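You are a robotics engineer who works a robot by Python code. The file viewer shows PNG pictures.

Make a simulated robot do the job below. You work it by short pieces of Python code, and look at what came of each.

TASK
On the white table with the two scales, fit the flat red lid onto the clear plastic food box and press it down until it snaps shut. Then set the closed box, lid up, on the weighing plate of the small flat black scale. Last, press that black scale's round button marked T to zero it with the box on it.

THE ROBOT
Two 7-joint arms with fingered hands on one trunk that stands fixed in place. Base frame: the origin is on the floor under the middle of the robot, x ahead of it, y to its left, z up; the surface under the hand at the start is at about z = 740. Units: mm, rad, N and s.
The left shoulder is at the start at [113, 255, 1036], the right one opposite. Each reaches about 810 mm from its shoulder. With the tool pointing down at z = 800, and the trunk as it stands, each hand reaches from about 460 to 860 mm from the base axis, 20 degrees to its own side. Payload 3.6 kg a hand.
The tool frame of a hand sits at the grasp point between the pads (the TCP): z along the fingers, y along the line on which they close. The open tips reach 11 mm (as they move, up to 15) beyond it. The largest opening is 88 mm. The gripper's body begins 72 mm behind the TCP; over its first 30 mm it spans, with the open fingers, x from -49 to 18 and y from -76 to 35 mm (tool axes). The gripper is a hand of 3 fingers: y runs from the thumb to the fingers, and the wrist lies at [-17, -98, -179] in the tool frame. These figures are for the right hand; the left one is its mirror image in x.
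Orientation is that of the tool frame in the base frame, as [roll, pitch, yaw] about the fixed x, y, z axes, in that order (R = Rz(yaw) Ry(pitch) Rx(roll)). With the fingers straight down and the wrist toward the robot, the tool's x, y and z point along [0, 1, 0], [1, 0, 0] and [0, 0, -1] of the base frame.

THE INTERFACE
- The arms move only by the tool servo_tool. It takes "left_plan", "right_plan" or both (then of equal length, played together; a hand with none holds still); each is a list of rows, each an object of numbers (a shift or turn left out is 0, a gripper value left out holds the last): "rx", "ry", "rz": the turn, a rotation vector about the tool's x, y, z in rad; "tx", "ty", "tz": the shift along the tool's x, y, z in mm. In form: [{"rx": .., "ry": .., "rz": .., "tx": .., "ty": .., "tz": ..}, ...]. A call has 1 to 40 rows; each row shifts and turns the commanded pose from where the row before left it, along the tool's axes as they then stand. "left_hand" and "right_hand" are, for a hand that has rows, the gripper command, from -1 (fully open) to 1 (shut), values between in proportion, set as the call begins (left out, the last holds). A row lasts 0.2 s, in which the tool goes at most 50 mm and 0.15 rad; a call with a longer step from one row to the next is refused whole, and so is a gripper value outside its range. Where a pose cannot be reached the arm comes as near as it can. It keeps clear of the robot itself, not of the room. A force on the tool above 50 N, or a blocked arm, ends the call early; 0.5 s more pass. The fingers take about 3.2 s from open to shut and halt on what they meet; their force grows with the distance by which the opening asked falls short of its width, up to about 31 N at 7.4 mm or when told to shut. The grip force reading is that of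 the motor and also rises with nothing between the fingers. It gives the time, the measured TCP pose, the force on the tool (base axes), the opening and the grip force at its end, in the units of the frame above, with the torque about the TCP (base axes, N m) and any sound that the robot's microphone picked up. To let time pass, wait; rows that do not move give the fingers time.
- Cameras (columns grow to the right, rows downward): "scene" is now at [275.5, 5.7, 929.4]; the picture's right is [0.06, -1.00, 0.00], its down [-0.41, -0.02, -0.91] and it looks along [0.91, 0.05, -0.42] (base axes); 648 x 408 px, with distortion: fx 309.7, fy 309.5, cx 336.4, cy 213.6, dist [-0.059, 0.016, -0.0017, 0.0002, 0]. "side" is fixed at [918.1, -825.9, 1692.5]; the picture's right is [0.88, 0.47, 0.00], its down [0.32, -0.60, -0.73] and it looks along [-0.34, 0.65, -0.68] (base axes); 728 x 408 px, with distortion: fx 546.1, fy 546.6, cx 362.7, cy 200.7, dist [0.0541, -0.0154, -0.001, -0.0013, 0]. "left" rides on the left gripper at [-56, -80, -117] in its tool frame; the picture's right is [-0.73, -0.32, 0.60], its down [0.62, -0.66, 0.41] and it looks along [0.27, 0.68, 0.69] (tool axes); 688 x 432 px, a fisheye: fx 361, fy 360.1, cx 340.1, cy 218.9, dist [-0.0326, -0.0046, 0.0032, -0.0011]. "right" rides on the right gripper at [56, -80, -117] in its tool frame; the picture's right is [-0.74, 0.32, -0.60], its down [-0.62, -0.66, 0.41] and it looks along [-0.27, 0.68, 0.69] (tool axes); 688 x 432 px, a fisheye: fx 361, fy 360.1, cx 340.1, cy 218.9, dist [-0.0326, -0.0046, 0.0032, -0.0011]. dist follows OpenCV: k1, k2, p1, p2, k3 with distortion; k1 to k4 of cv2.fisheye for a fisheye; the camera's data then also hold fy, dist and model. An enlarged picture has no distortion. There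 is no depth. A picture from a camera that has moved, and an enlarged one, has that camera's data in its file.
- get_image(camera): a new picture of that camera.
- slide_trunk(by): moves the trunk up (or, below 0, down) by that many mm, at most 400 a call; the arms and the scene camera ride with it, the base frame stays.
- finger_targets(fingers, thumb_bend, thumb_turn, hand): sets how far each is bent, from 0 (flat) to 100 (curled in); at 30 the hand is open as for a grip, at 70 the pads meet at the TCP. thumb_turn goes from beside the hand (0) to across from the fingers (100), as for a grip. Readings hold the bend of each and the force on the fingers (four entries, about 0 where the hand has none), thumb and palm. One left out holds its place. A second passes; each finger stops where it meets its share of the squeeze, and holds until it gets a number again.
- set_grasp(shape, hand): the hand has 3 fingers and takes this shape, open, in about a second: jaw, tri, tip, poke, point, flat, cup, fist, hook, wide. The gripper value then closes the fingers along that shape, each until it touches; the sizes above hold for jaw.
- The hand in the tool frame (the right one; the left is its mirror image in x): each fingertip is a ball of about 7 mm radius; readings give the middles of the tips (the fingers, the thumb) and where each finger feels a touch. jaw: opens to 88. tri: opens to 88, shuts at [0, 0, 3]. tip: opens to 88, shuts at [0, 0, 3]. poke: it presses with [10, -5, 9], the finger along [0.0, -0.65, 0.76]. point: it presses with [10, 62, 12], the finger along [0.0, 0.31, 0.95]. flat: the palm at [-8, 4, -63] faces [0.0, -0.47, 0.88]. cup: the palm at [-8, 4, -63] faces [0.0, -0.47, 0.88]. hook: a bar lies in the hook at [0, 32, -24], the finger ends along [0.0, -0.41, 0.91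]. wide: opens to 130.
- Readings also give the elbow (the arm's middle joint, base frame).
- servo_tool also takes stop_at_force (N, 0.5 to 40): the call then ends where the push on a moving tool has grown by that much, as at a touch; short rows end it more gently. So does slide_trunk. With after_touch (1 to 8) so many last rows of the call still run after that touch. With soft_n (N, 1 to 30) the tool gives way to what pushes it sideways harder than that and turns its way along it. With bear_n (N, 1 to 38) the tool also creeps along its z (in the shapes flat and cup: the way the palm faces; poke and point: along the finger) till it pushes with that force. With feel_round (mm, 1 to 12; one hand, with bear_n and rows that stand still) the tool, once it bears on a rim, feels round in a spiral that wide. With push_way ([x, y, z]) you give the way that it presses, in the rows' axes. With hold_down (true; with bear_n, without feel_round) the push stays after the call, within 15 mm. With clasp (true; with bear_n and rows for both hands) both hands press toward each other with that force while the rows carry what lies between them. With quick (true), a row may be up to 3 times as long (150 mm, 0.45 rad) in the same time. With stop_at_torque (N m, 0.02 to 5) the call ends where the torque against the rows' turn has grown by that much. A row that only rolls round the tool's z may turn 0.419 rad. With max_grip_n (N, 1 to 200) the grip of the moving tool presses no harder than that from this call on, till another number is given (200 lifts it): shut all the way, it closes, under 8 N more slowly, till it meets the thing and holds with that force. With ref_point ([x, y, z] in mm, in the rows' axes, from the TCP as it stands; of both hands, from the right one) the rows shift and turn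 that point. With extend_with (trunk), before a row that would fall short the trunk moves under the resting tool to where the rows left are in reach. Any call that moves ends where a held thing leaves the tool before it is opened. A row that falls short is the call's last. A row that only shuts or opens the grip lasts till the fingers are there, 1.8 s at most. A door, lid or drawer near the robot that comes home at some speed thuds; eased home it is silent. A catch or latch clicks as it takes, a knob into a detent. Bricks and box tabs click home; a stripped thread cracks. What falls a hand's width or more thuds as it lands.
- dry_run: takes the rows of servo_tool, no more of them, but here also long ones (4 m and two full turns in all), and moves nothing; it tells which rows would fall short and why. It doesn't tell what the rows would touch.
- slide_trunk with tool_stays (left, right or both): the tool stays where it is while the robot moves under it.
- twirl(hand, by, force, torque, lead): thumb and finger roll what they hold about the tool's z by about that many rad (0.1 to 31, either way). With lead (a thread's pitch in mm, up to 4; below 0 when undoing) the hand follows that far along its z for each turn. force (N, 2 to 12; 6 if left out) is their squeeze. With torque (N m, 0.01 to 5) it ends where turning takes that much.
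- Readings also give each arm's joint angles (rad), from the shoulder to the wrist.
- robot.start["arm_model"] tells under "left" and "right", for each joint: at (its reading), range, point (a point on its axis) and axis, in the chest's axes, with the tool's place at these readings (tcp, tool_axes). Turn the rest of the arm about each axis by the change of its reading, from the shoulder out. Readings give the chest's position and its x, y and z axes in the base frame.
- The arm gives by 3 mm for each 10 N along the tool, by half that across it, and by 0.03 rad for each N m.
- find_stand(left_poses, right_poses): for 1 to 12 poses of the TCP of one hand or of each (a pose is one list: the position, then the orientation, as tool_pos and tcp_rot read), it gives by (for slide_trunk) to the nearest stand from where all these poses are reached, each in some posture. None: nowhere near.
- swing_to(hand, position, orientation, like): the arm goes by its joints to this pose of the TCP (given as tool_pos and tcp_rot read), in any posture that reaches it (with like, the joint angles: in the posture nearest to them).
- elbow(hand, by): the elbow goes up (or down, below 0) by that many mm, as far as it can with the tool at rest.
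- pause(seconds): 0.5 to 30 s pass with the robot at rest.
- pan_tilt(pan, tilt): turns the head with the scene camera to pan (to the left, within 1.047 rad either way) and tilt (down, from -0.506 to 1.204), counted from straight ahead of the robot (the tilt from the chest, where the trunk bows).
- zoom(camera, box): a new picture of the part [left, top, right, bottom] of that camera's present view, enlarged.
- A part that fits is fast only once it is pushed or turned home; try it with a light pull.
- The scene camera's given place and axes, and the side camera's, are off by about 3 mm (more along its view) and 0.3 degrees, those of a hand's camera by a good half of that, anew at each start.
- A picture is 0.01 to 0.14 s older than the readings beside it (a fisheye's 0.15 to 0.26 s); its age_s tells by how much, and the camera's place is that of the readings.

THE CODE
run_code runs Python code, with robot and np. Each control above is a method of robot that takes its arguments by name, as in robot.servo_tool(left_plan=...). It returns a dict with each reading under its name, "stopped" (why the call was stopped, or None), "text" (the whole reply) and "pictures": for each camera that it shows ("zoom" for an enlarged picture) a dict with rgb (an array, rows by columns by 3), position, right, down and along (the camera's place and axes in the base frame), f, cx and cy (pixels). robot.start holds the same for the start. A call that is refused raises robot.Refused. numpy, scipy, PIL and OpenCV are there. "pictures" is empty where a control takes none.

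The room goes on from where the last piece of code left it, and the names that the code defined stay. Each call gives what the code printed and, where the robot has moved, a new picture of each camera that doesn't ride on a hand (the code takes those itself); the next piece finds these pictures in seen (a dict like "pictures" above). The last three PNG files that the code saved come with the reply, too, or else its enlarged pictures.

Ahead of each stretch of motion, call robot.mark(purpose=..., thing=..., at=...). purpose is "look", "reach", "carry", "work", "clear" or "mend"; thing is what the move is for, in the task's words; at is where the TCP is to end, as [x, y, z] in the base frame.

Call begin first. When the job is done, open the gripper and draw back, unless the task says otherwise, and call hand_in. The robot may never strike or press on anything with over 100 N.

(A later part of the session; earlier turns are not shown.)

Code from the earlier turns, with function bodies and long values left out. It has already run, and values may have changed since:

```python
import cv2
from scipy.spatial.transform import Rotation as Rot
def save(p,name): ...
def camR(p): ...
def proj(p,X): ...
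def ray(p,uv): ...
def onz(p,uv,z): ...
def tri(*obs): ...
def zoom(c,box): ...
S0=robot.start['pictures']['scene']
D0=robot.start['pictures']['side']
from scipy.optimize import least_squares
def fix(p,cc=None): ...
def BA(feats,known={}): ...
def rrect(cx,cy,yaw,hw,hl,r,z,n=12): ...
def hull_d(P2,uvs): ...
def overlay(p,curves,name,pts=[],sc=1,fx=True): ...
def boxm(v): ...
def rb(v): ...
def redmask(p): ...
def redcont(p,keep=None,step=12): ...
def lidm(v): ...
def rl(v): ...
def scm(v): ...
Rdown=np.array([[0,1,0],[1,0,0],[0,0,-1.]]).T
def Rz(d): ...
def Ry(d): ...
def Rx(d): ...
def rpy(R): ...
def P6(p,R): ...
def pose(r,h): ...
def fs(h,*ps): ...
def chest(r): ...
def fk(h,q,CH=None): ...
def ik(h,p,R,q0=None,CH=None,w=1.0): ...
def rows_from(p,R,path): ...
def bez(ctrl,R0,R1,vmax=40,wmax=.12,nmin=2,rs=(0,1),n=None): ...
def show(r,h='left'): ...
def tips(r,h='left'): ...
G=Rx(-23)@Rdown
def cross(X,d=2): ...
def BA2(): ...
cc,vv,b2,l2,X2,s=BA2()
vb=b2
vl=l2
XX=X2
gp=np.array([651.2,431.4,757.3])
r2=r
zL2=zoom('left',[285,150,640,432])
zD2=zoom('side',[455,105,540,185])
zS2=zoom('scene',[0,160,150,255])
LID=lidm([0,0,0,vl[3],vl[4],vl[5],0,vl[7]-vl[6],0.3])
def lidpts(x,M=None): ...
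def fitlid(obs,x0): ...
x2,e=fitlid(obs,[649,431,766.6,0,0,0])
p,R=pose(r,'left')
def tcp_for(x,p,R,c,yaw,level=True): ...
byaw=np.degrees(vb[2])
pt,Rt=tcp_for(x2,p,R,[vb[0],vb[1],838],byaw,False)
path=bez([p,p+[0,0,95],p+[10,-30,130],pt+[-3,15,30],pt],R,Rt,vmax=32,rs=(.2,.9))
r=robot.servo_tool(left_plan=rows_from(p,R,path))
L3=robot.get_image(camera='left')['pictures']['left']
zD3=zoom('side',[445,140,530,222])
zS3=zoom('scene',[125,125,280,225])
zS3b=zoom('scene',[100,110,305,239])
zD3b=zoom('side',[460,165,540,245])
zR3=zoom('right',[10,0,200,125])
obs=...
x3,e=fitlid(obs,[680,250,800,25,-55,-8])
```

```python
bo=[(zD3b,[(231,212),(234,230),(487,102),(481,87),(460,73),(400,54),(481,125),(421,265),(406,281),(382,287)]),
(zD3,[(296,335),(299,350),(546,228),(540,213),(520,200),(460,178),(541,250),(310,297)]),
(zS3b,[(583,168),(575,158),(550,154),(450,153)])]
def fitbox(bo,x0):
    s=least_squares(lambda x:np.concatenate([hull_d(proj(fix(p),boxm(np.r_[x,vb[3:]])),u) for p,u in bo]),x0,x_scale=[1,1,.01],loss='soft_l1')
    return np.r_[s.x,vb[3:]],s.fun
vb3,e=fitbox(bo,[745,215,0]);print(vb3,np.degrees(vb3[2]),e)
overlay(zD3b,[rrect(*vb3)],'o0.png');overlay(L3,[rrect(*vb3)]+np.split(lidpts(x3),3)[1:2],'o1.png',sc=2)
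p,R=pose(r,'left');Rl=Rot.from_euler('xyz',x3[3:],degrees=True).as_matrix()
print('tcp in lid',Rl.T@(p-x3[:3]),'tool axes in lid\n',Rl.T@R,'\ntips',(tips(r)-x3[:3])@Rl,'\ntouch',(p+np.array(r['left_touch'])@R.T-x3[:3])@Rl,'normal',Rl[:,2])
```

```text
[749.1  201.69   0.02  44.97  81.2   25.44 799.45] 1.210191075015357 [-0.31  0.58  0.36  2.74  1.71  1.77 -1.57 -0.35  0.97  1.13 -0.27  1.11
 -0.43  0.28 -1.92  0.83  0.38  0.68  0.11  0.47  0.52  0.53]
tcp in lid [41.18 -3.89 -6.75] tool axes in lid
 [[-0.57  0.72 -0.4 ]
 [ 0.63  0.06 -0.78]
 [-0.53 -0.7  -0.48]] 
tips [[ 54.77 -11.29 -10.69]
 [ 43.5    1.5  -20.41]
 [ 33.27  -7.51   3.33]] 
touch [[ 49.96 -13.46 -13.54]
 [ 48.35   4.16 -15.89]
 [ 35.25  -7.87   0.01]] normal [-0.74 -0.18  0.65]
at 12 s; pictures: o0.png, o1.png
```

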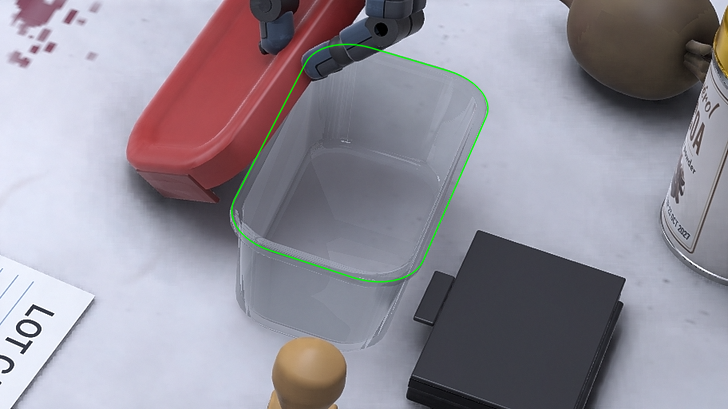

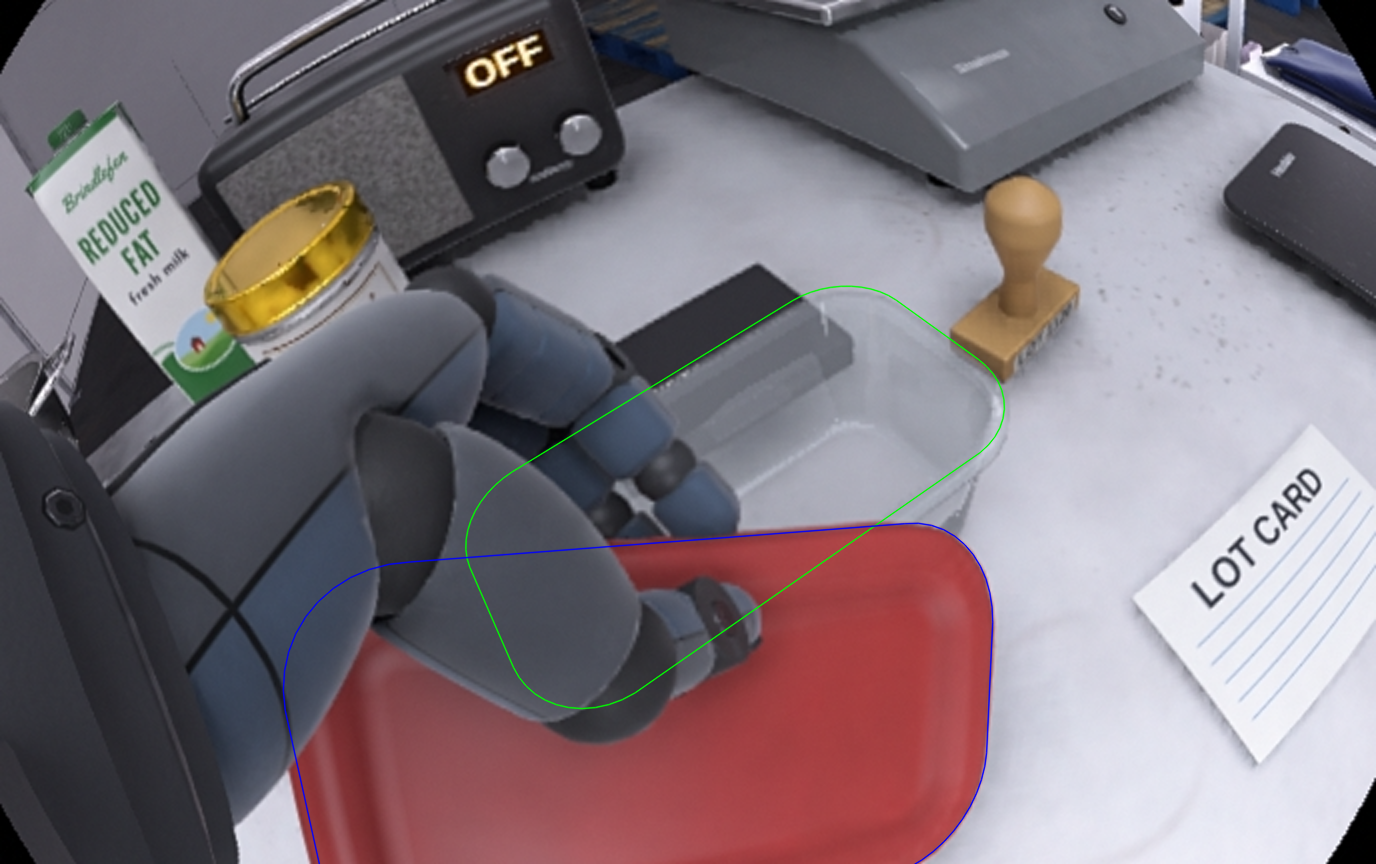

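```python
p2,R2=pose(r2,'left')
for n,o in dict(disc=[(zL2,(140,403)),(zD2,(229,155)),(zS2,(86,210))],nail=[(zL2,(168,463)),(zD2,(205,182)),(zS2,(80,287))],mcp=[(zL2,(35,350)),(zD2,(268,110)),(zS2,(52,115))],pip=[(zD2,(425,179)),(zS2,(350,48))],dip=[(zD2,(412,222)),(zS2,(381,112))]).items():
    X,e=tri(*[(fix(p),u) for p,u in o]); print(n,X,e,R2.T@(X-p2))
def crop(p,b,s): return cv2.resize(p['rgb'][b[1]:b[3],b[0]:b[2]],None,fx=s,fy=s,interpolation=cv2.INTER_CUBIC)
cur=[cross(t,7) for t in tips(r2)]+[cross(t,1.5) for t in p2+np.array(r2['left_touch'])@R2.T]
save(overlay(zL2,cur,None,sc=3)[3*280:3*520,:3*260],'o0.png')
save(overlay(zD2,cur,None,sc=3)[3*30:3*280,3*180:3*480],'o1.png')
save(overlay(zS2,cur,None,sc=3)[3*80:3*330,:3*200],'o2.png')
```

```text
disc [596.54 427.86 782.36] [0.7, 0.75, 0.1] [ -9.98 -54.83 -19.06]
nail [585.97 427.92 760.92] [0.31, 0.42, 0.3] [ -1.6  -65.43   0.65]
mcp [609.64 442.78 807.38] [2.02, 1.09, 1.17] [ -5.96 -41.68 -47.89]
pip [703.7  429.1  802.65] [0.07, 0.07] [-16.75  52.36 -38.06]
dip [702.69 424.66 777.17] [0.35, 0.35] [-10.94  51.31 -12.85]
at 12 s; pictures: o0.png, o1.png, o2.png
```

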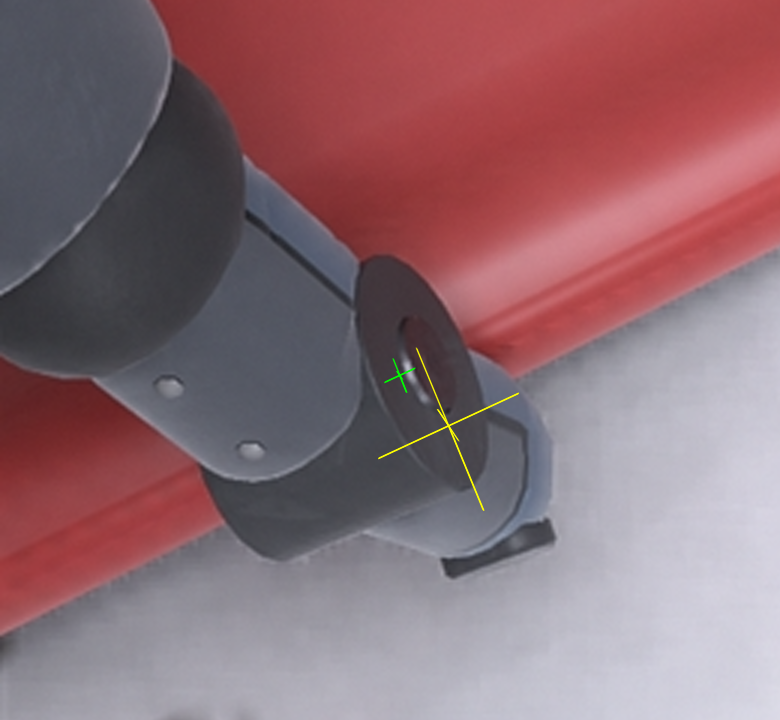

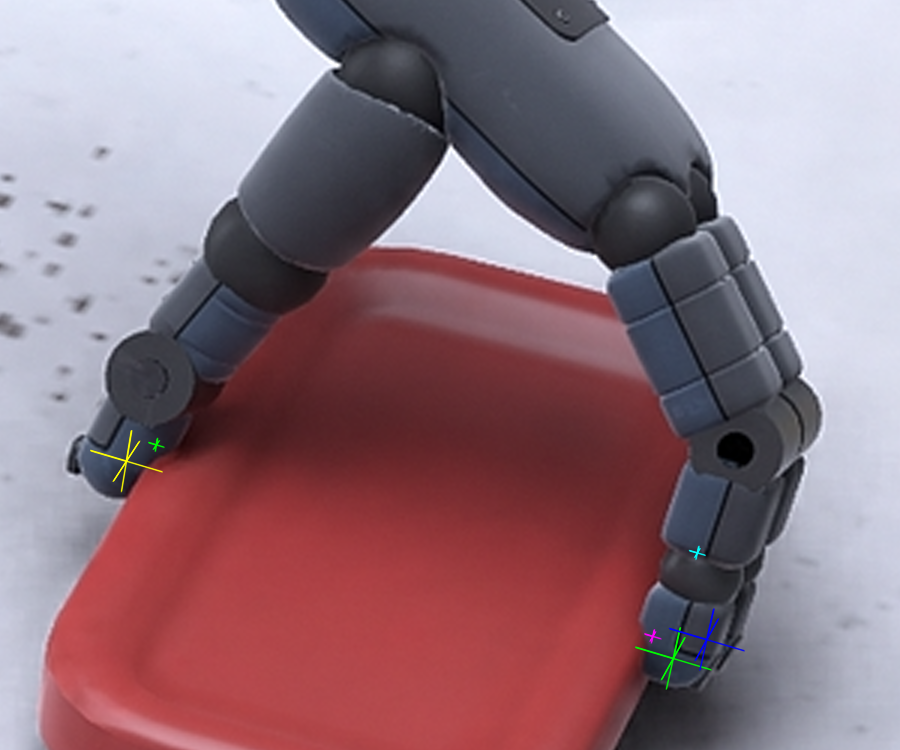

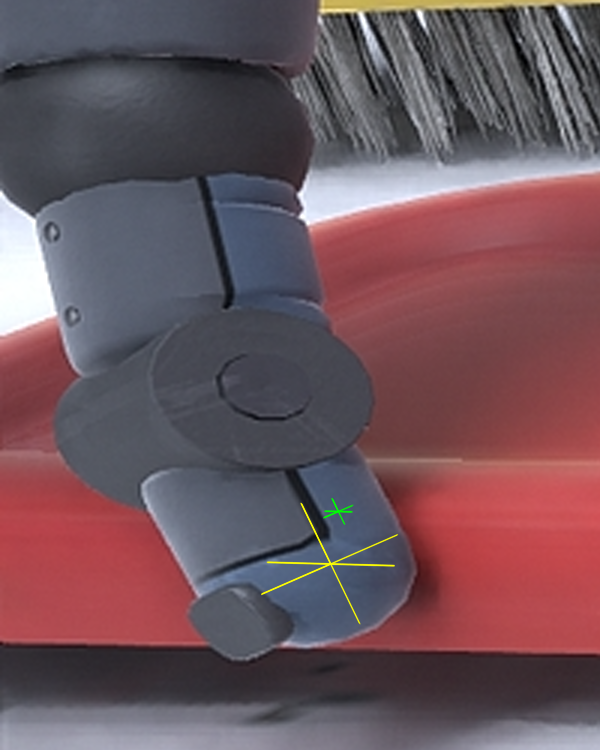

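```python
p,R=pose(r,'left');Rl=Rot.from_euler('xyz',x3[3:],degrees=True).as_matrix()
pin=Rl.T@(p-x3[:3]);Rin=Rl.T@R
TAB=np.array([[sx*25,sy*85,-26.2] for sx in(-1,1) for sy in(-1,1)]);LIDT=np.r_[LID,TAB]
Rlt=Rz(2)@Ry(-28); low=(LIDT@Rlt.T)[:,2].min()
c=np.array([580,335,740.4-low+14]); pt=c+Rlt@pin; Rt=Rlt@Rin
path=bez([p,p+[-30,5,35],pt+[0,-10,45],pt],R,Rt,vmax=20,wmax=.08)
for a,b in path:
    W=(LIDT-pin)@(b@Rin.T).T+a; print(a,W[:,2].min().round(1),W[W[:,2]<802][:,0].max().round(1))
d=robot.dry_run(left_plan=rows_from(p,R,path));print(d['text'])
if d['text'].startswith('every'):
    robot.mark(purpose='mend',thing='flat red lid',at=[float(pt[0]),float(pt[1]),float(pt[2]-14)])
    r=robot.servo_tool(left_plan=rows_from(p,R,path)); show(r); r4=r
    p,R=pose(r,'left');Rl=R@Rin.T;x4=np.r_[p-Rl@pin,Rot.from_matrix(Rl).as_euler('xyz',degrees=True)];print(x4,lidpts(x4,LIDT).min(0))
    L4=robot.get_image(camera='left')['pictures']['left'];L4['cam']='left'
    zD4=zoom('side',[415,110,525,215]);zD4['cam']='side'
    zS4=zoom('scene',[0,150,200,280]);zS4['cam']='scene'
    for i,q in enumerate([L4,zD4,zS4]): overlay(q,np.split(lidpts(x4),3)[:2],f'o{i}.png')
```

```text
[703.22 229.77 831.81] 742.1 702.1
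[697.1  232.3  837.39] 749.4 690.4
[687.52 238.79 843.47] 758.1 675.3
[675.85 249.53 847.66] 766.0 664.1
[663.45 263.38 848.96] 771.7 652.5
[651.33 278.88 847.23] 775.1 602.2
[640.29 294.58 842.58] 775.6 591.2
[631.08 309.03 835.27] 773.2 624.4
[624.43 320.71 825.85] 768.3 619.3
[620.83 328.28 815.82] 762.0 620.7
[619.73 331.69 807.94] 756.5 631.7
[619.64 332.49 804.9 ] 754.4 631.9
every row is in reach
left fingertips at the last pose, as now bent (base frame): [[634.0, 326.0, 808.0], [628.0, 339.0, 794.0], [608.0, 328.0, 812.0]]
stopped: None
clock: 14.9
left_tool_pos: [620.9, 332.4, 804.4]
left_tcp_rot: [-2.711, 0.828, 1.996]
left_wrist_force: [0.4, -0.4, 0.4]
left_wrist_torque: [0.01, -0.01, 0.01]
left_finger_gap: 13.5
left_grasp_force: 31.4
left_shape: wide
left_bend: [67.0, 62.0, 98.0]
left_finger forces: [22.7, 1.6, 0.0, 0.1, 23.5, 0.0]
left_fingertips: [[-10.3, 12.0, 2.2], [9.3, 11.5, 1.5], [-5.8, -13.1, 1.4]]
left_touch: [[-7.2, 9.2, 6.4], [6.0, 10.7, -3.9], [-5.5, -8.6, 2.0]]
left_joint angles: [0.958, 0.997, -0.616, 1.452, 1.681, -1.021, 0.606]
left_elbow: [252.8, 509.4, 912.4]
left joints allow a turn about the tool's z of: [1.396, -1.92]
chest position: [98.3, 1.1, 1039.5]
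chest axes: [[0.9688, -0.0002, -0.2478], [0.0, 1.0, -0.0008], [0.2478, 0.0008, 0.9688]]
[581.2  334.95 791.21  -0.11 -27.72   1.96] [537.23 249.61 754.16]
at 15 s; pictures: scene, side, o0.png, o1.png, o2.png
```

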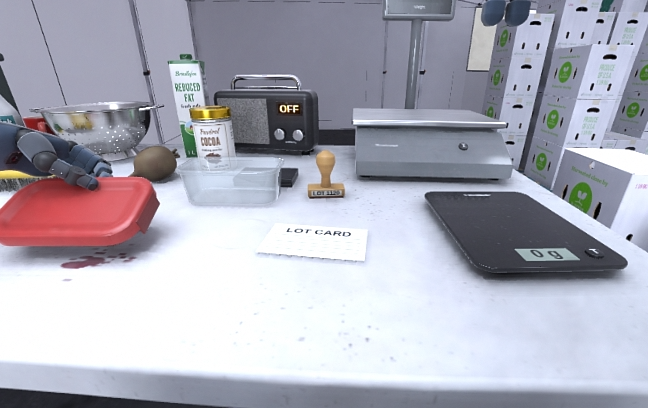

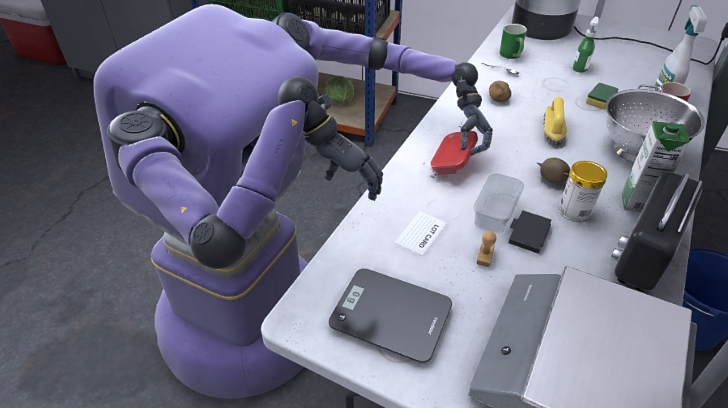

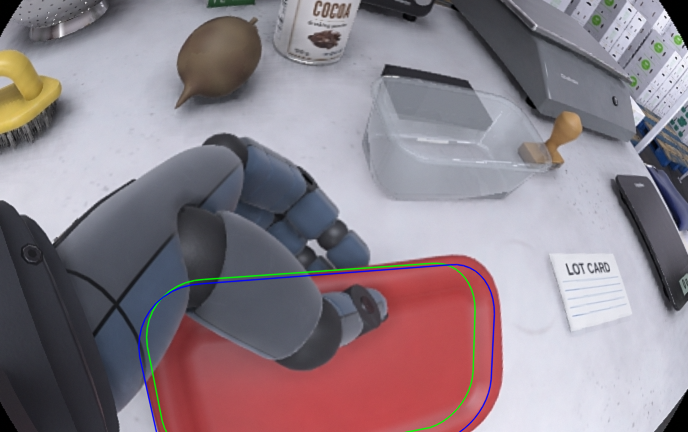

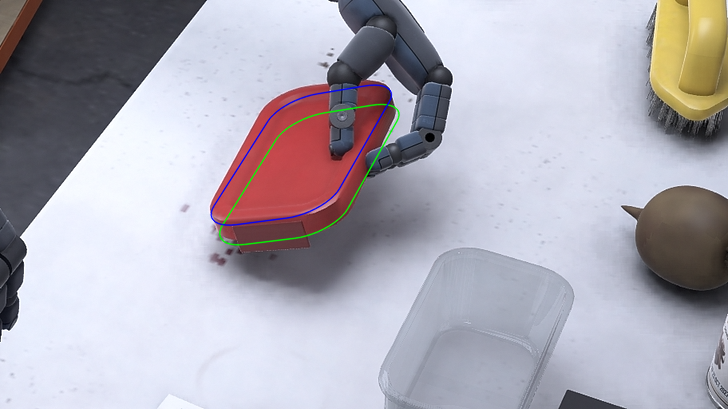

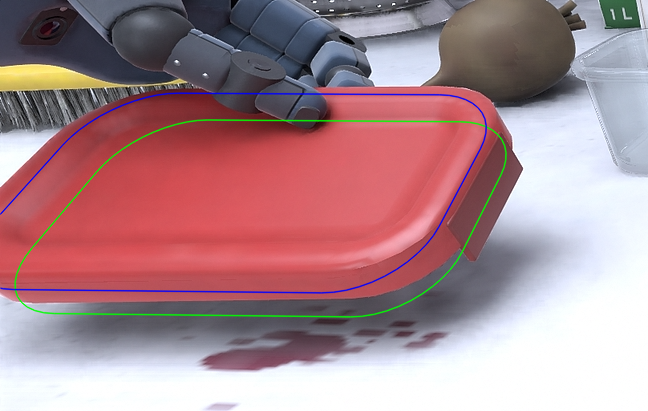

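```python
obs=[(zS4,redcont(zS4,lambda u,v: not(200<u<335 and v<135) and not(u>450 and v>138))),(zD4,redcont(zD4,lambda u,v:(u<325 and v<228) or (320<u<366 and v>178) or (u>370 and 85<v<140))),(L4,redcont(L4,lambda u,v:u>392 or (u<160 and v>390)))]
x4,e=fitlid(obs,x4);print(x4,e,lidpts(x4,LIDT).min(0))
dz=lidpts(x4,LIDT)[:,2].min()-740.4;print(dz)
assert 5<dz<26
p,R=pose(r,'left')
r=robot.servo_tool(left_plan=rows_from(p,R,bez([p,p-[0,0,dz]],R,R,vmax=8)),stop_at_force=3); print(r['stopped'],r['left_tool_pos'],r['left_wrist_force'])
r=robot.servo_tool(left_plan=[{'tz':0}],left_hand=-0.76); show(r); print(tips(r)); r5=r
L5=robot.get_image(camera='left')['pictures']['left'];L5['cam']='left'
zD5=zoom('side',[415,120,505,205]);zD5['cam']='side'
zS5=zoom('scene',[0,165,200,285]);zS5['cam']='scene'
for i,q in enumerate([L5,zD5,zS5]): save(q,f'o{i}.png')
```

```text
[580.49 332.23 796.78  -0.14 -23.36   4.71] 0.3535857791993887 [532.36 246.41 762.43]
22.031939801427825
None [621.1, 334.0, 782.9] [0.5, -0.3, 0.1]
stopped: None
clock: 18.2
left_tool_pos: [621.2, 333.8, 783.0]
left_tcp_rot: [-2.707, 0.828, 1.999]
left_wrist_force: [0.4, 0.0, 0.9]
left_mean force: [-0.01, -0.1, 0.12]
left_wrist_torque: [-0.01, 0.02, 0.02]
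left_finger_gap: 114.5
left_grasp_force: 0.0
left_shape: wide
left_bend: [21.0, 0.0, 100.0]
left_finger forces: [0.0, 0.1, 0.0, 0.0, 0.0, 0.0]
left_fingertips: [[-9.6, 64.1, -4.3], [9.5, 64.3, -3.3], [0.1, -65.0, -6.3]]
left_joint angles: [0.939, 0.993, -0.648, 1.426, 1.702, -0.976, 0.559]
left_elbow: [248.4, 506.0, 905.3]
left joints allow a turn about the tool's z of: [1.222, -1.92]
chest position: [98.1, 1.6, 1038.6]
chest axes: [[0.9687, -0.0002, -0.2481], [0.0, 1.0, -0.0008], [0.2481, 0.0008, 0.9687]]
[[685.5  337.32 774.46]
 [680.22 348.3  759.72]
 [559.83 332.65 805.3 ]]
at 18 s; pictures: scene, side, o0.png, o1.png, o2.png
```

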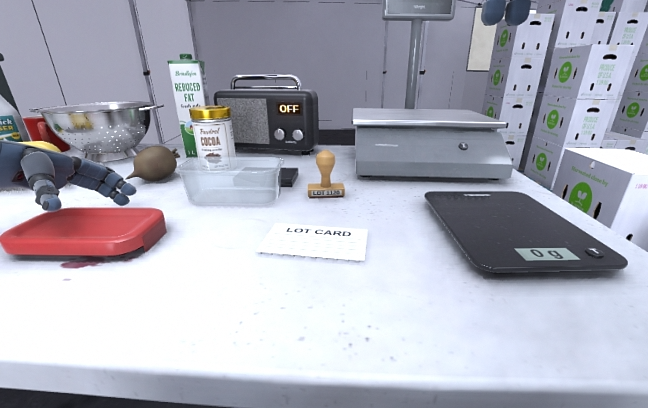

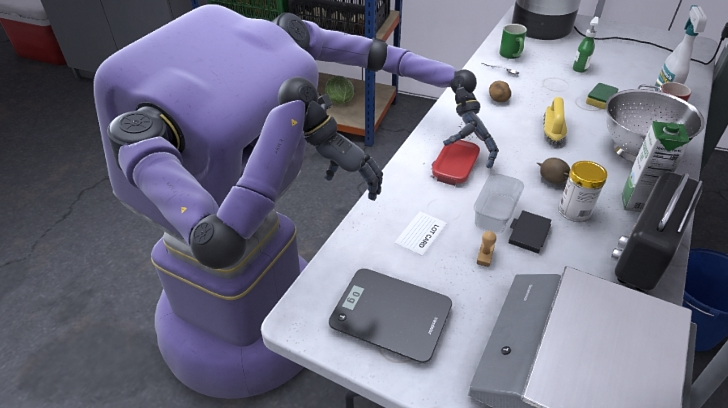

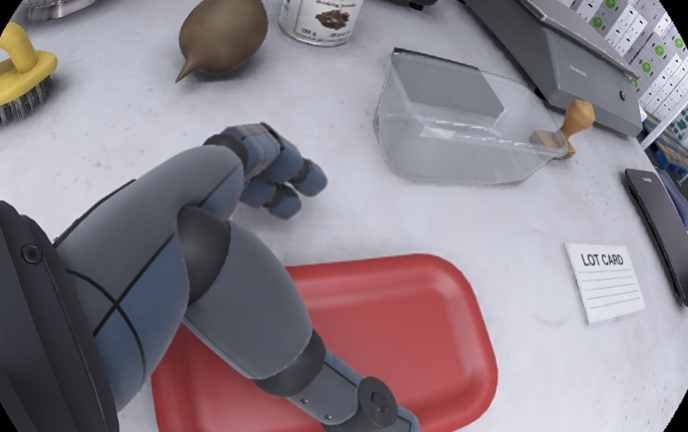

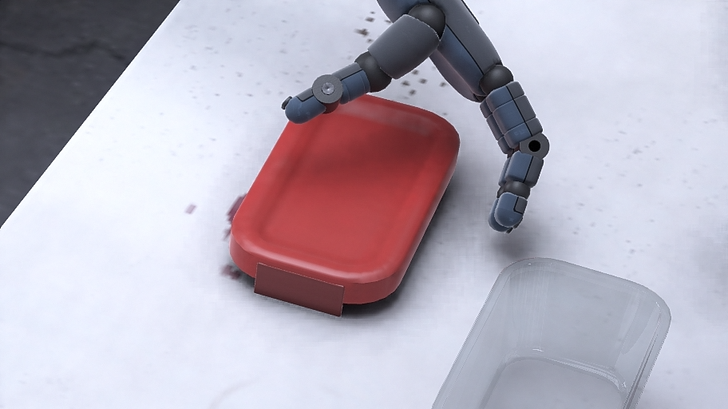

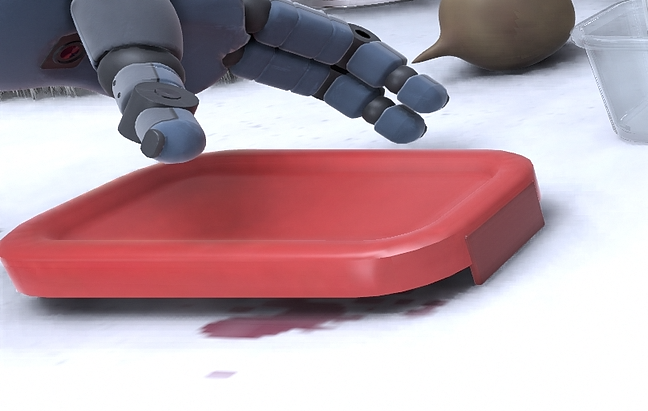

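```python
obs=[(zS5,redcont(zS5,lambda u,v: not(130<u<215 and v<180) and not(u>400 and v>185))),(zD5,redcont(zD5,lambda u,v: not(250<u<350 and v>260) and not(280<u<375 and v<130))),(L5,redcont(L5,lambda u,v:u>425 or (u>295 and v<270) or (u<160 and v>380)))]
x5,e=fitlid(obs,[590,332,766.6,0,0,4]);print(x5,e)
zD5b=zoom('side',[465,166,533,238]);zD5b['cam']='side'
zS5b=zoom('scene',[168,143,293,218]);zS5b['cam']='scene'
zL5b=zoom('left',[362,40,590,200]);zL5b['cam']='left'
for i,q in enumerate([zD5b,zS5b,zL5b]): save(q,f'o{i}.png')
```

```text
[591.55 335.58 766.23   0.08  -0.18   3.22] 0.5068188111327986
at 18 s; pictures: o0.png, o1.png, o2.png
```

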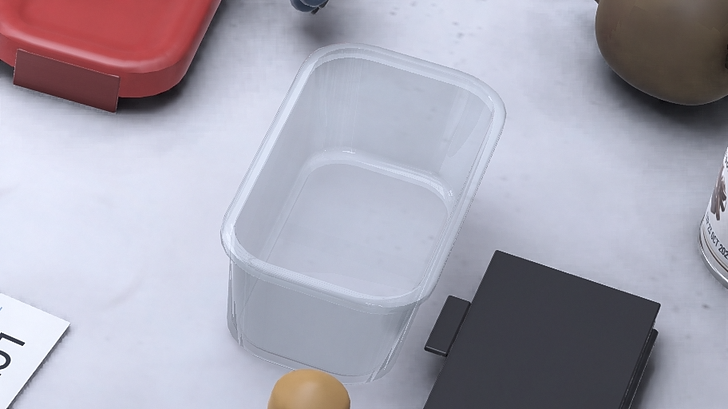

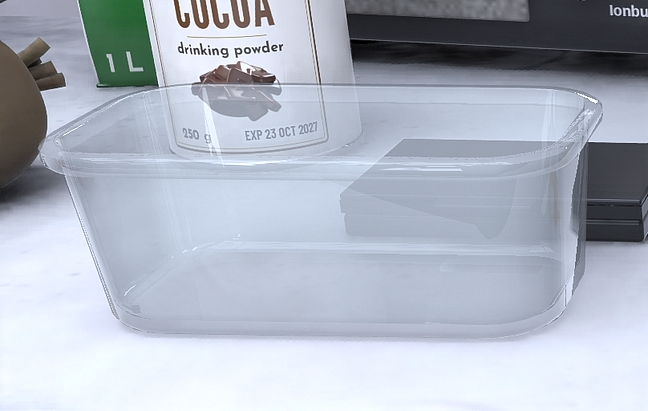

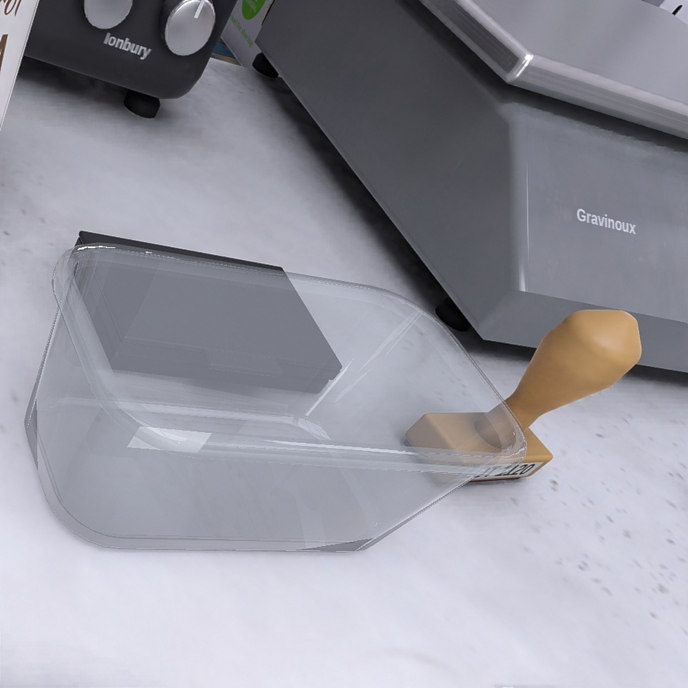

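```python
bo5=[(zD5b,[(220,236),(224,217),(260,146),(303,63),(318,48),(342,42),(370,45),(420,58),(475,76),(497,92),(506,113),(503,130),(470,206),(435,285),(428,297),(225,252)]),
(zS5b,[(40,148),(50,133),(125,94),(160,86),(300,84),(450,86),(560,89),(592,95),(603,108),(601,119),(44,163)]),
(zL5b,[(52,283),(57,262),(75,246),(100,243),(200,258),(300,274),(380,288),(415,302),(440,324),(490,386),(520,424),(527,442),(523,458)])]
vb5,e=fitbox(bo5,vb3[:3]);print(vb5,np.degrees(vb5[2]),e)
for k in range(3):
    v,e=fitbox(bo5[k:k+1],vb5[:3]); print(v[:2],np.degrees(v[2]))
overlay(zD5b,[rrect(*vb5)],'o0.png')
G=Ry(-3)@Rx(-20)@Rdown
p,R=pose(r,'left'); Rg=Rz(x5[5])@G; gp=np.array([x5[0]+1,x5[1],754.5])
path=bez([p,p+[-18,0,14],gp+[0,0,42],gp],R,Rg,vmax=12,wmax=.11,rs=(0,.62))
ft=np.array(r['left_fingertips'])
for a,b in path: print(((a+ft@b.T-x5[:3])@Rz(x5[5]))[:,[0,2]].ravel())
print(robot.dry_run(left_plan=rows_from(p,R,path+[([vb5[0],vb5[1],840],Rz(1)@G),([vb5[0],vb5[1],790],Rz(1)@G)]))['text'])
```

```text
[748.59 201.55   0.02  44.97  81.2   25.44 799.45] 1.2532823611340946 [ 0.01 -0.67  0.03  0.18  1.22  0.82 -0.1   1.45  1.04  1.07  0.39  1.23
  1.4   0.93  1.11  0.85 -2.59  0.95  1.48  1.74  0.51 -0.1  -1.17  0.31
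  1.67  0.94 -0.82  1.16 -4.83 -9.   -9.62 -8.3  -7.52 -7.77 -6.43 -8.68
 -7.93 -5.28 -1.56  3.24]
[748.75 201.98] 1.3396676237588057
[749.16 201.55] -0.08970152888050081
[743.27 205.39] 2.7818716808165616
[ 93.26   9.25  88.75  -5.38 -32.69  39.17]
[ 91.44  12.09  87.31  -2.22 -35.11  39.41]
[ 88.48  16.31  84.94   2.54 -38.86  39.61]
[ 84.38  21.3   81.58   8.32 -43.8   39.45]
[ 79.02  25.95  77.04  13.99 -49.85  38.09]
[ 73.06  27.57  71.94  16.88 -56.21  33.21]
[ 69.02  25.52  68.74  16.28 -60.29  24.53]
[ 66.56  22.32  67.06  14.66 -62.36  14.93]
[ 65.49  16.58  66.08   9.13 -63.36   8.39]
[ 64.98  10.95  65.57   3.5  -63.87   2.76]
[ 64.74   6.1   65.33  -1.36 -64.11  -2.1 ]
[ 64.65   2.3   65.24  -5.16 -64.2   -5.9 ]
[ 64.63  -0.18  65.22  -7.63 -64.22  -8.37]
[ 64.63  -1.06  65.22  -8.51 -64.22  -9.26]
every row is in reach
left fingertips at the last pose, as now bent (base frame): [[811.0, 194.0, 802.0], [811.0, 213.0, 795.0], [682.0, 202.0, 794.0]]
at 18 s; pictures: scene, side, o0.png
```

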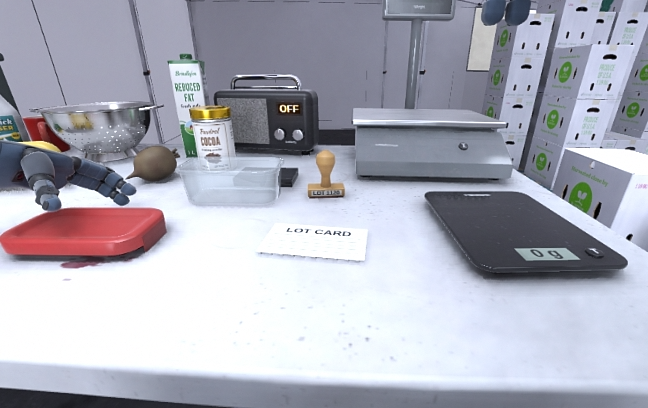

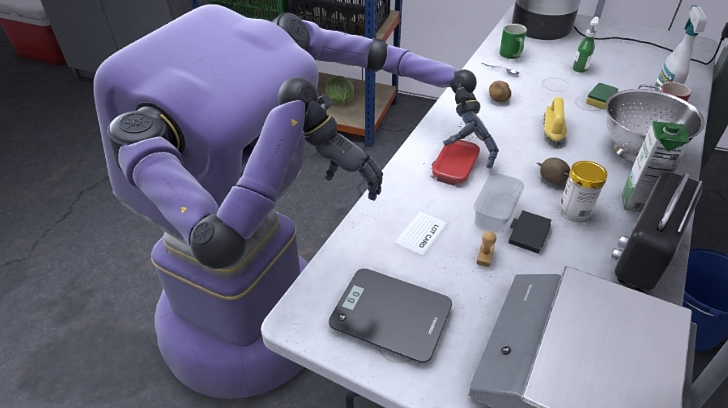

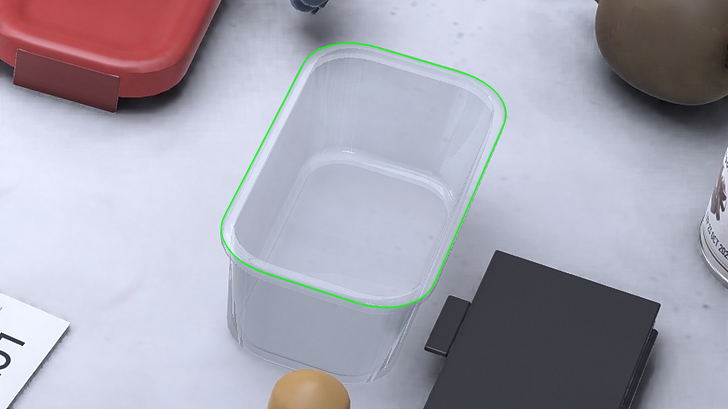

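```python
robot.mark(purpose='reach',thing='flat red lid',at=[float(a) for a in gp])
r=robot.servo_tool(left_plan=rows_from(p,R,path)); show(r); r6=r
print(gp,rpy(Rg)); print((tips(r)-x5[:3])@Rz(x5[5]))
L6=robot.get_image(camera='left')['pictures']['left'];L6['cam']='left'
zD6=zoom('side',[415,120,505,195]);zD6['cam']='side'
zS6=zoom('scene',[0,175,175,285]);zS6['cam']='scene'
for i,q in enumerate([L6,zD6,zS6]): overlay(q,np.split(lidpts(x5),3)[1:2]+[rrect(*vb5)]+[cross(t,7) for t in tips(r)],f'o{i}.png',sc=1.5)
```

```text
stopped: None
clock: 21.2
left_tool_pos: [591.0, 335.8, 754.5]
left_tcp_rot: [3.085, 0.341, 1.608]
left_wrist_force: [0.2, -0.1, -0.1]
left_wrist_torque: [0.01, -0.02, -0.01]
left_finger_gap: 113.6
left_grasp_force: 0.0
left_shape: wide
left_bend: [21.0, 0.0, 100.0]
left_finger forces: [0.1, 0.1, 0.1, 0.0, 0.0, 0.0]
left_fingertips: [[-9.6, 64.1, -4.3], [9.5, 64.3, -3.3], [0.1, -65.0, -6.3]]
left_joint angles: [0.859, 1.138, -0.757, 1.836, 1.014, -0.819, 0.778]
left_elbow: [217.2, 524.9, 924.7]
left joints allow a turn about the tool's z of: [3.142, -2.618]
chest position: [98.0, 1.6, 1038.6]
chest axes: [[0.9688, -0.0002, -0.248], [0.0, 1.0, -0.0007], [0.248, 0.0007, 0.9688]]
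[592.55 335.58 754.5 ] [3.085879176154875, 0.348567087093252, 1.60801337114329]
[[ 63.09  -7.36  -1.06]
 [ 63.68  10.3   -8.38]
 [-65.76   2.46  -9.3 ]]
at 21 s; pictures: scene, side, o0.png, o1.png, o2.png
```

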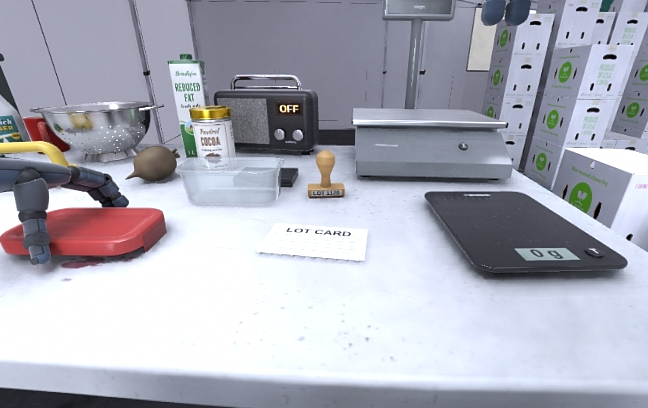

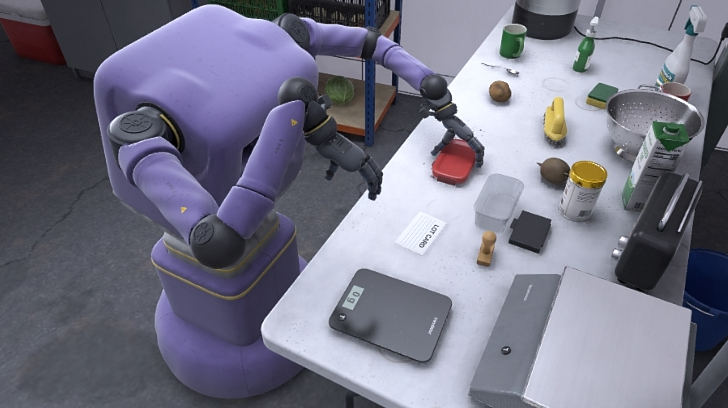

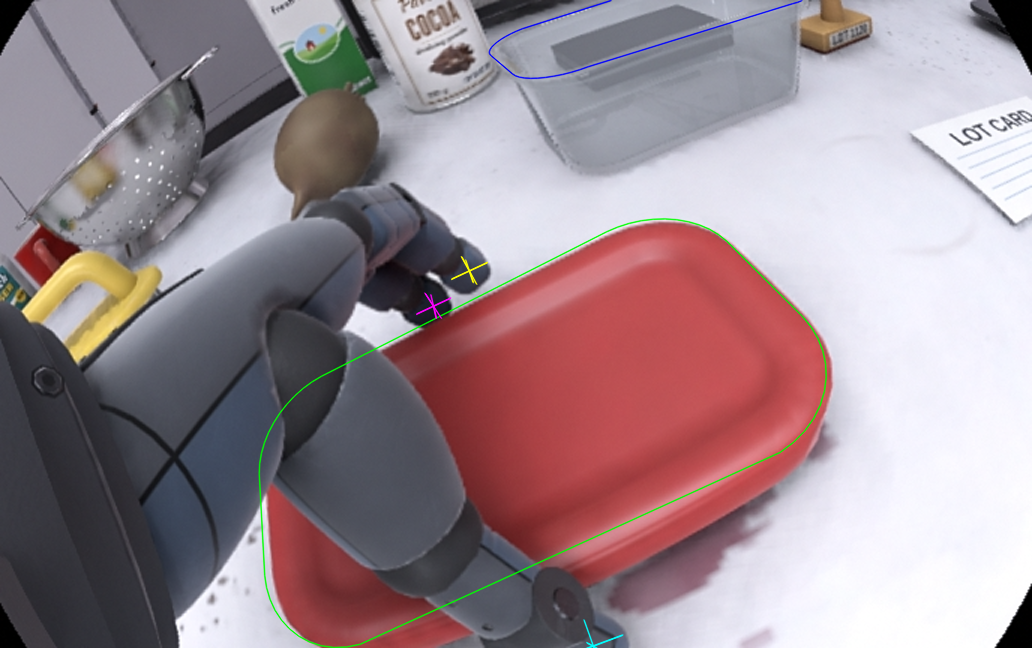

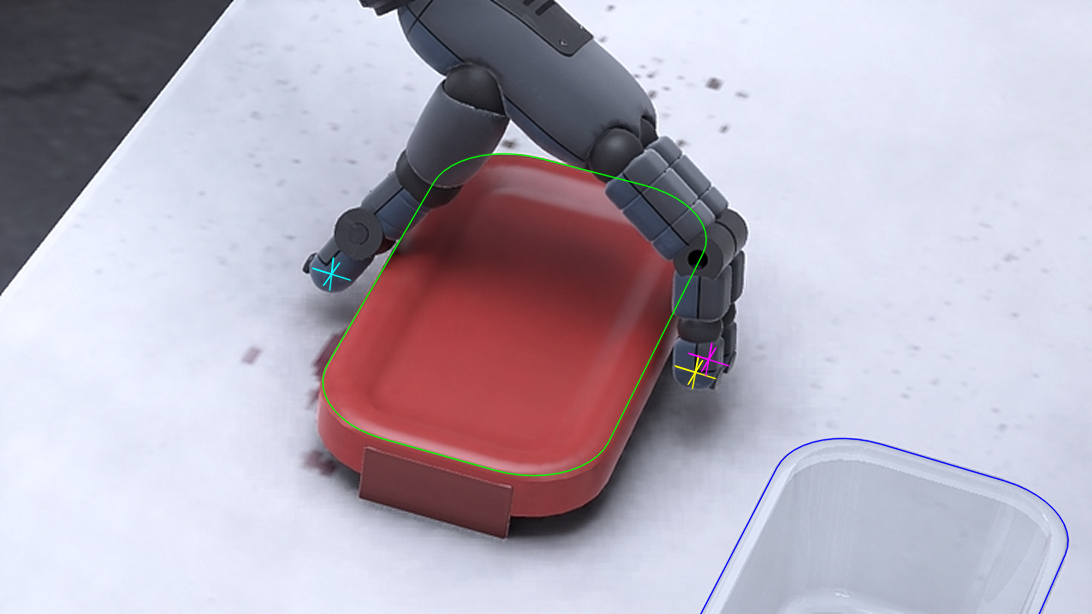

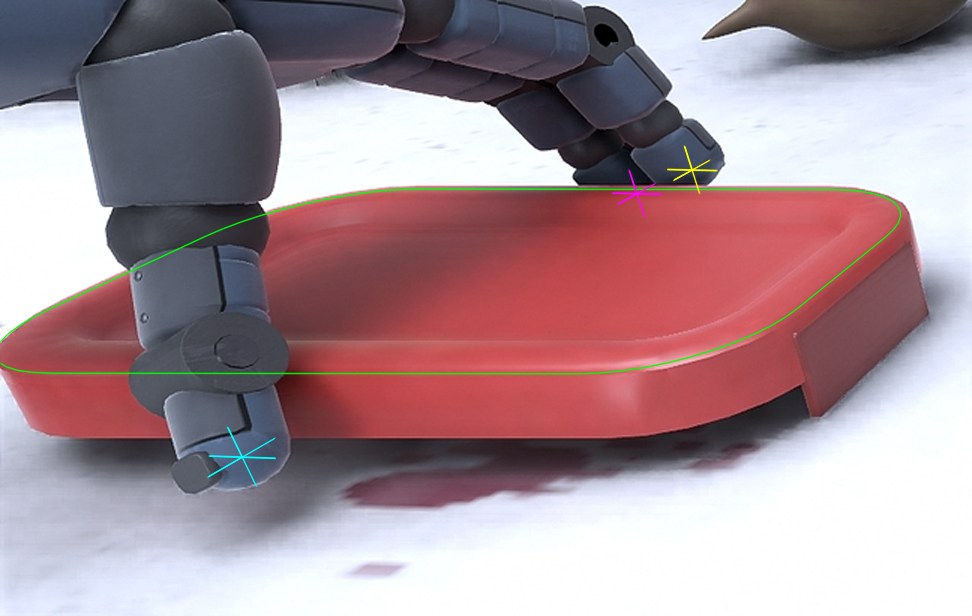

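```python
r=robot.servo_tool(left_plan=[{'tz':0}],left_hand=1,max_grip_n=12); show(r); r7=r
def touches(r,h='left'):
    p,R=pose(r,h); return np.array([p+R@np.array(t) for t in r.get(h+'_touch',[]) if t is not None and len(t)==3])
print((tips(r)-x5[:3])@Rz(x5[5]));print((touches(r)-x5[:3])@Rz(x5[5]))
L7=robot.get_image(camera='left')['pictures']['left'];L7['cam']='left'
zD7=zoom('side',[415,120,505,195]);zD7['cam']='side'
zS7=zoom('scene',[0,175,175,285]);zS7['cam']='scene'
for i,q in enumerate([L7,zD7,zS7]): overlay(q,np.split(lidpts(x5),3)[1:2]+[cross(t,2) for t in touches(r)],f'o{i}.png',sc=1)
```

```text
stopped: None
clock: 23.3
left_tool_pos: [592.9, 334.8, 756.6]
left_tcp_rot: [3.086, 0.343, 1.605]
left_wrist_force: [-0.6, 0.9, 3.6]
left_mean force: [0.17, 0.15, 0.78]
left_wrist_torque: [0.0, 0.11, -0.06]
left_finger_gap: 96.6
left_grasp_force: 11.5
left_shape: wide
left_bend: [29.0, 15.0, 97.0]
left_finger forces: [4.6, 9.4, 0.0, 0.1, 14.6, 0.0]
left_fingertips: [[-10.1, 52.2, 2.0], [9.7, 54.0, 2.4], [-1.2, -57.1, -2.4]]
left_touch: [[-9.7, 47.9, -2.3], [8.1, 47.7, -12.3], [-1.1, -49.8, -13.0]]
left_joint angles: [0.86, 1.14, -0.757, 1.833, 1.023, -0.817, 0.771]
left_elbow: [216.1, 529.4, 924.0]
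left joints allow a turn about the tool's z of: [3.142, -2.618]
chest position: [97.6, 1.5, 1038.6]
chest axes: [[0.9688, -0.0001, -0.2477], [0.0, 1.0, -0.0007], [0.2477, 0.0007, 0.9688]]
[[ 53.32 -11.21  -5.38]
 [ 55.55   7.29 -12.32]
 [-55.86  -0.98  -9.96]]
[[ 48.83  -9.37  -1.7 ]
 [ 48.52  10.76   1.71]
 [-49.07   2.66   0.36]]
at 23 s; pictures: scene, side, o0.png, o1.png, o2.png
```

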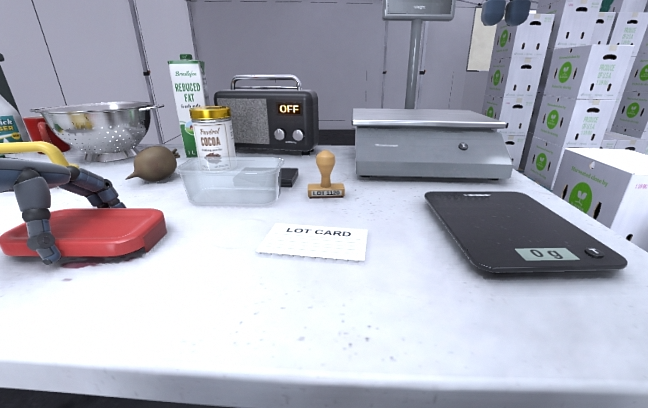

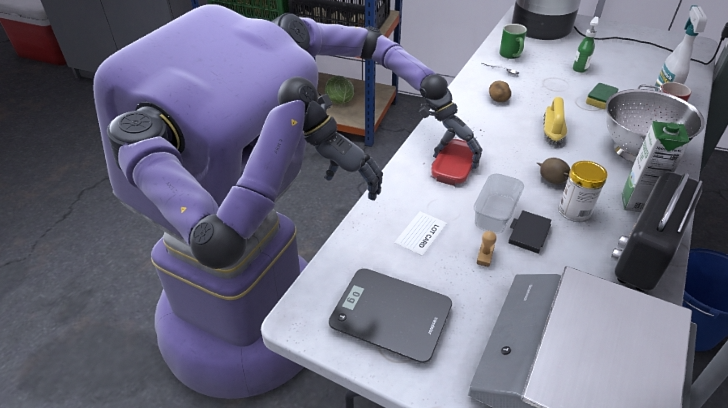

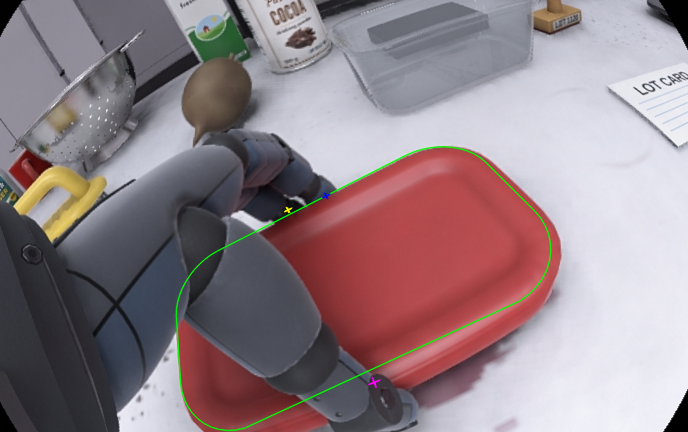

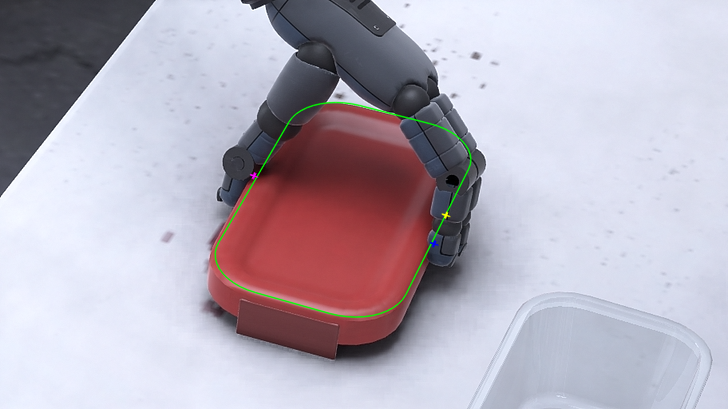

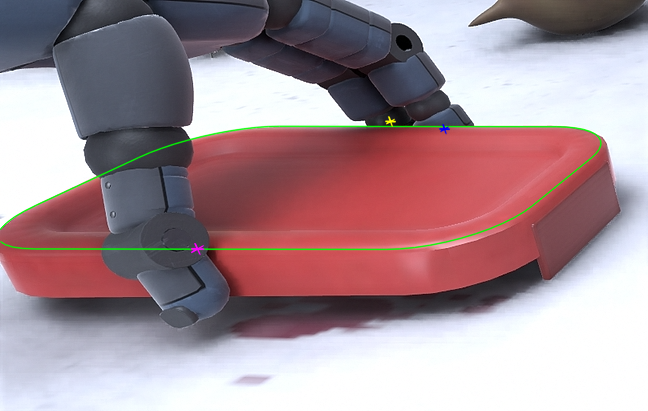

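```python
p,R=pose(r,'left')
robot.mark(purpose='carry',thing='flat red lid',at=[float(vb5[0]+2),float(vb5[1]),795.])
path=bez([p,p+[0,0,45],p+[22,-18,72]],R,R,vmax=16)
r=robot.servo_tool(left_plan=rows_from(p,R,path)); show(r); r8=r
def zoom_on(cam,P,m=8):
    base={'side':D0,'scene':S0}[cam];u=proj(fix(base),P);h,w=base['rgb'].shape[:2]
    b=[int(max(0,u[:,0].min()-m)),int(max(0,u[:,1].min()-m)),int(min(w,u[:,0].max()+m)),int(min(h,u[:,1].max()+m))]
    z=zoom(cam,b);z['cam']=cam;return z
def hand_img(h='left'):
    q=robot.get_image(camera=h)['pictures'][h];q['cam']=h;return q
def carry_x(x,ra,rb):
    pa,Ra=pose(ra,'left');pb,Rb=pose(rb,'left');D=Rb@Ra.T
    return np.r_[pb+D@(x[:3]-pa),Rot.from_matrix(D@Rot.from_euler('xyz',x[3:],degrees=True).as_matrix()).as_euler('xyz',degrees=True)]
def autofit(pics,x0):
    x=np.array(x0,float);C=[np.array(redcont(q,step=8)) for q in pics]
    for th in [25,10,4,3]:
        obs=[(q,c[abs(hull_d(proj(fix(q),lidpts(x)),c))<th]) for q,c in zip(pics,C)]
        x,e=fitlid(obs,x)
    return x,e,[len(o[1]) for o in obs]
x8=carry_x(x5,r7,r8);print(x8)
P8=[hand_img(),zoom_on('side',lidpts(x8,LIDT)),zoom_on('scene',lidpts(x8,LIDT))]
print(autofit(P8[1:],x8));x8,e,n=autofit(P8,x8);print(x8,e,n)
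for i,q in enumerate(P8): overlay(q,np.split(lidpts(x8),3)[:2]+[rrect(*vb5)],f'o{i}.png')
```

```text
stopped: None
clock: 25.4
left_tool_pos: [612.5, 316.9, 827.4]
left_tcp_rot: [3.082, 0.34, 1.605]
left_wrist_force: [0.6, -0.4, -0.5]
left_wrist_torque: [0.0, -0.02, 0.01]
left_finger_gap: 94.2
left_grasp_force: 12.4
left_shape: wide
left_bend: [29.0, 15.0, 97.0]
left_finger forces: [4.8, 11.0, 0.0, 0.0, 15.4, 0.0]
left_fingertips: [[-9.8, 53.0, 2.6], [9.8, 52.5, 2.8], [0.3, -57.5, -2.0]]
left_touch: [[-10.2, 46.7, -0.9], [8.1, 47.5, -11.0], [-0.3, -49.4, -12.2]]
left_joint angles: [1.037, 1.075, -0.719, 1.847, 1.073, -1.038, 0.78]
left_elbow: [245.7, 519.7, 936.9]
left joints allow a turn about the tool's z of: [2.443, -2.618]
chest position: [98.1, 1.5, 1038.6]
chest axes: [[0.9687, -0.0002, -0.2481], [0.0, 1.0, -0.0007], [0.2481, 0.0007, 0.9687]]
[611.11 317.65 837.03   0.24  -0.4    3.3 ]
(array([609.55, 314.68, 837.9 ,   0.1 ,  -0.39,   4.57]), np.float64(0.5295371391044204), [58, 98])
[609.72 314.54 837.94   0.06  -0.43   4.16] 0.59209816813255 [52, 57, 98]
at 25 s; pictures: scene, side, o0.png, o1.png, o2.png
```

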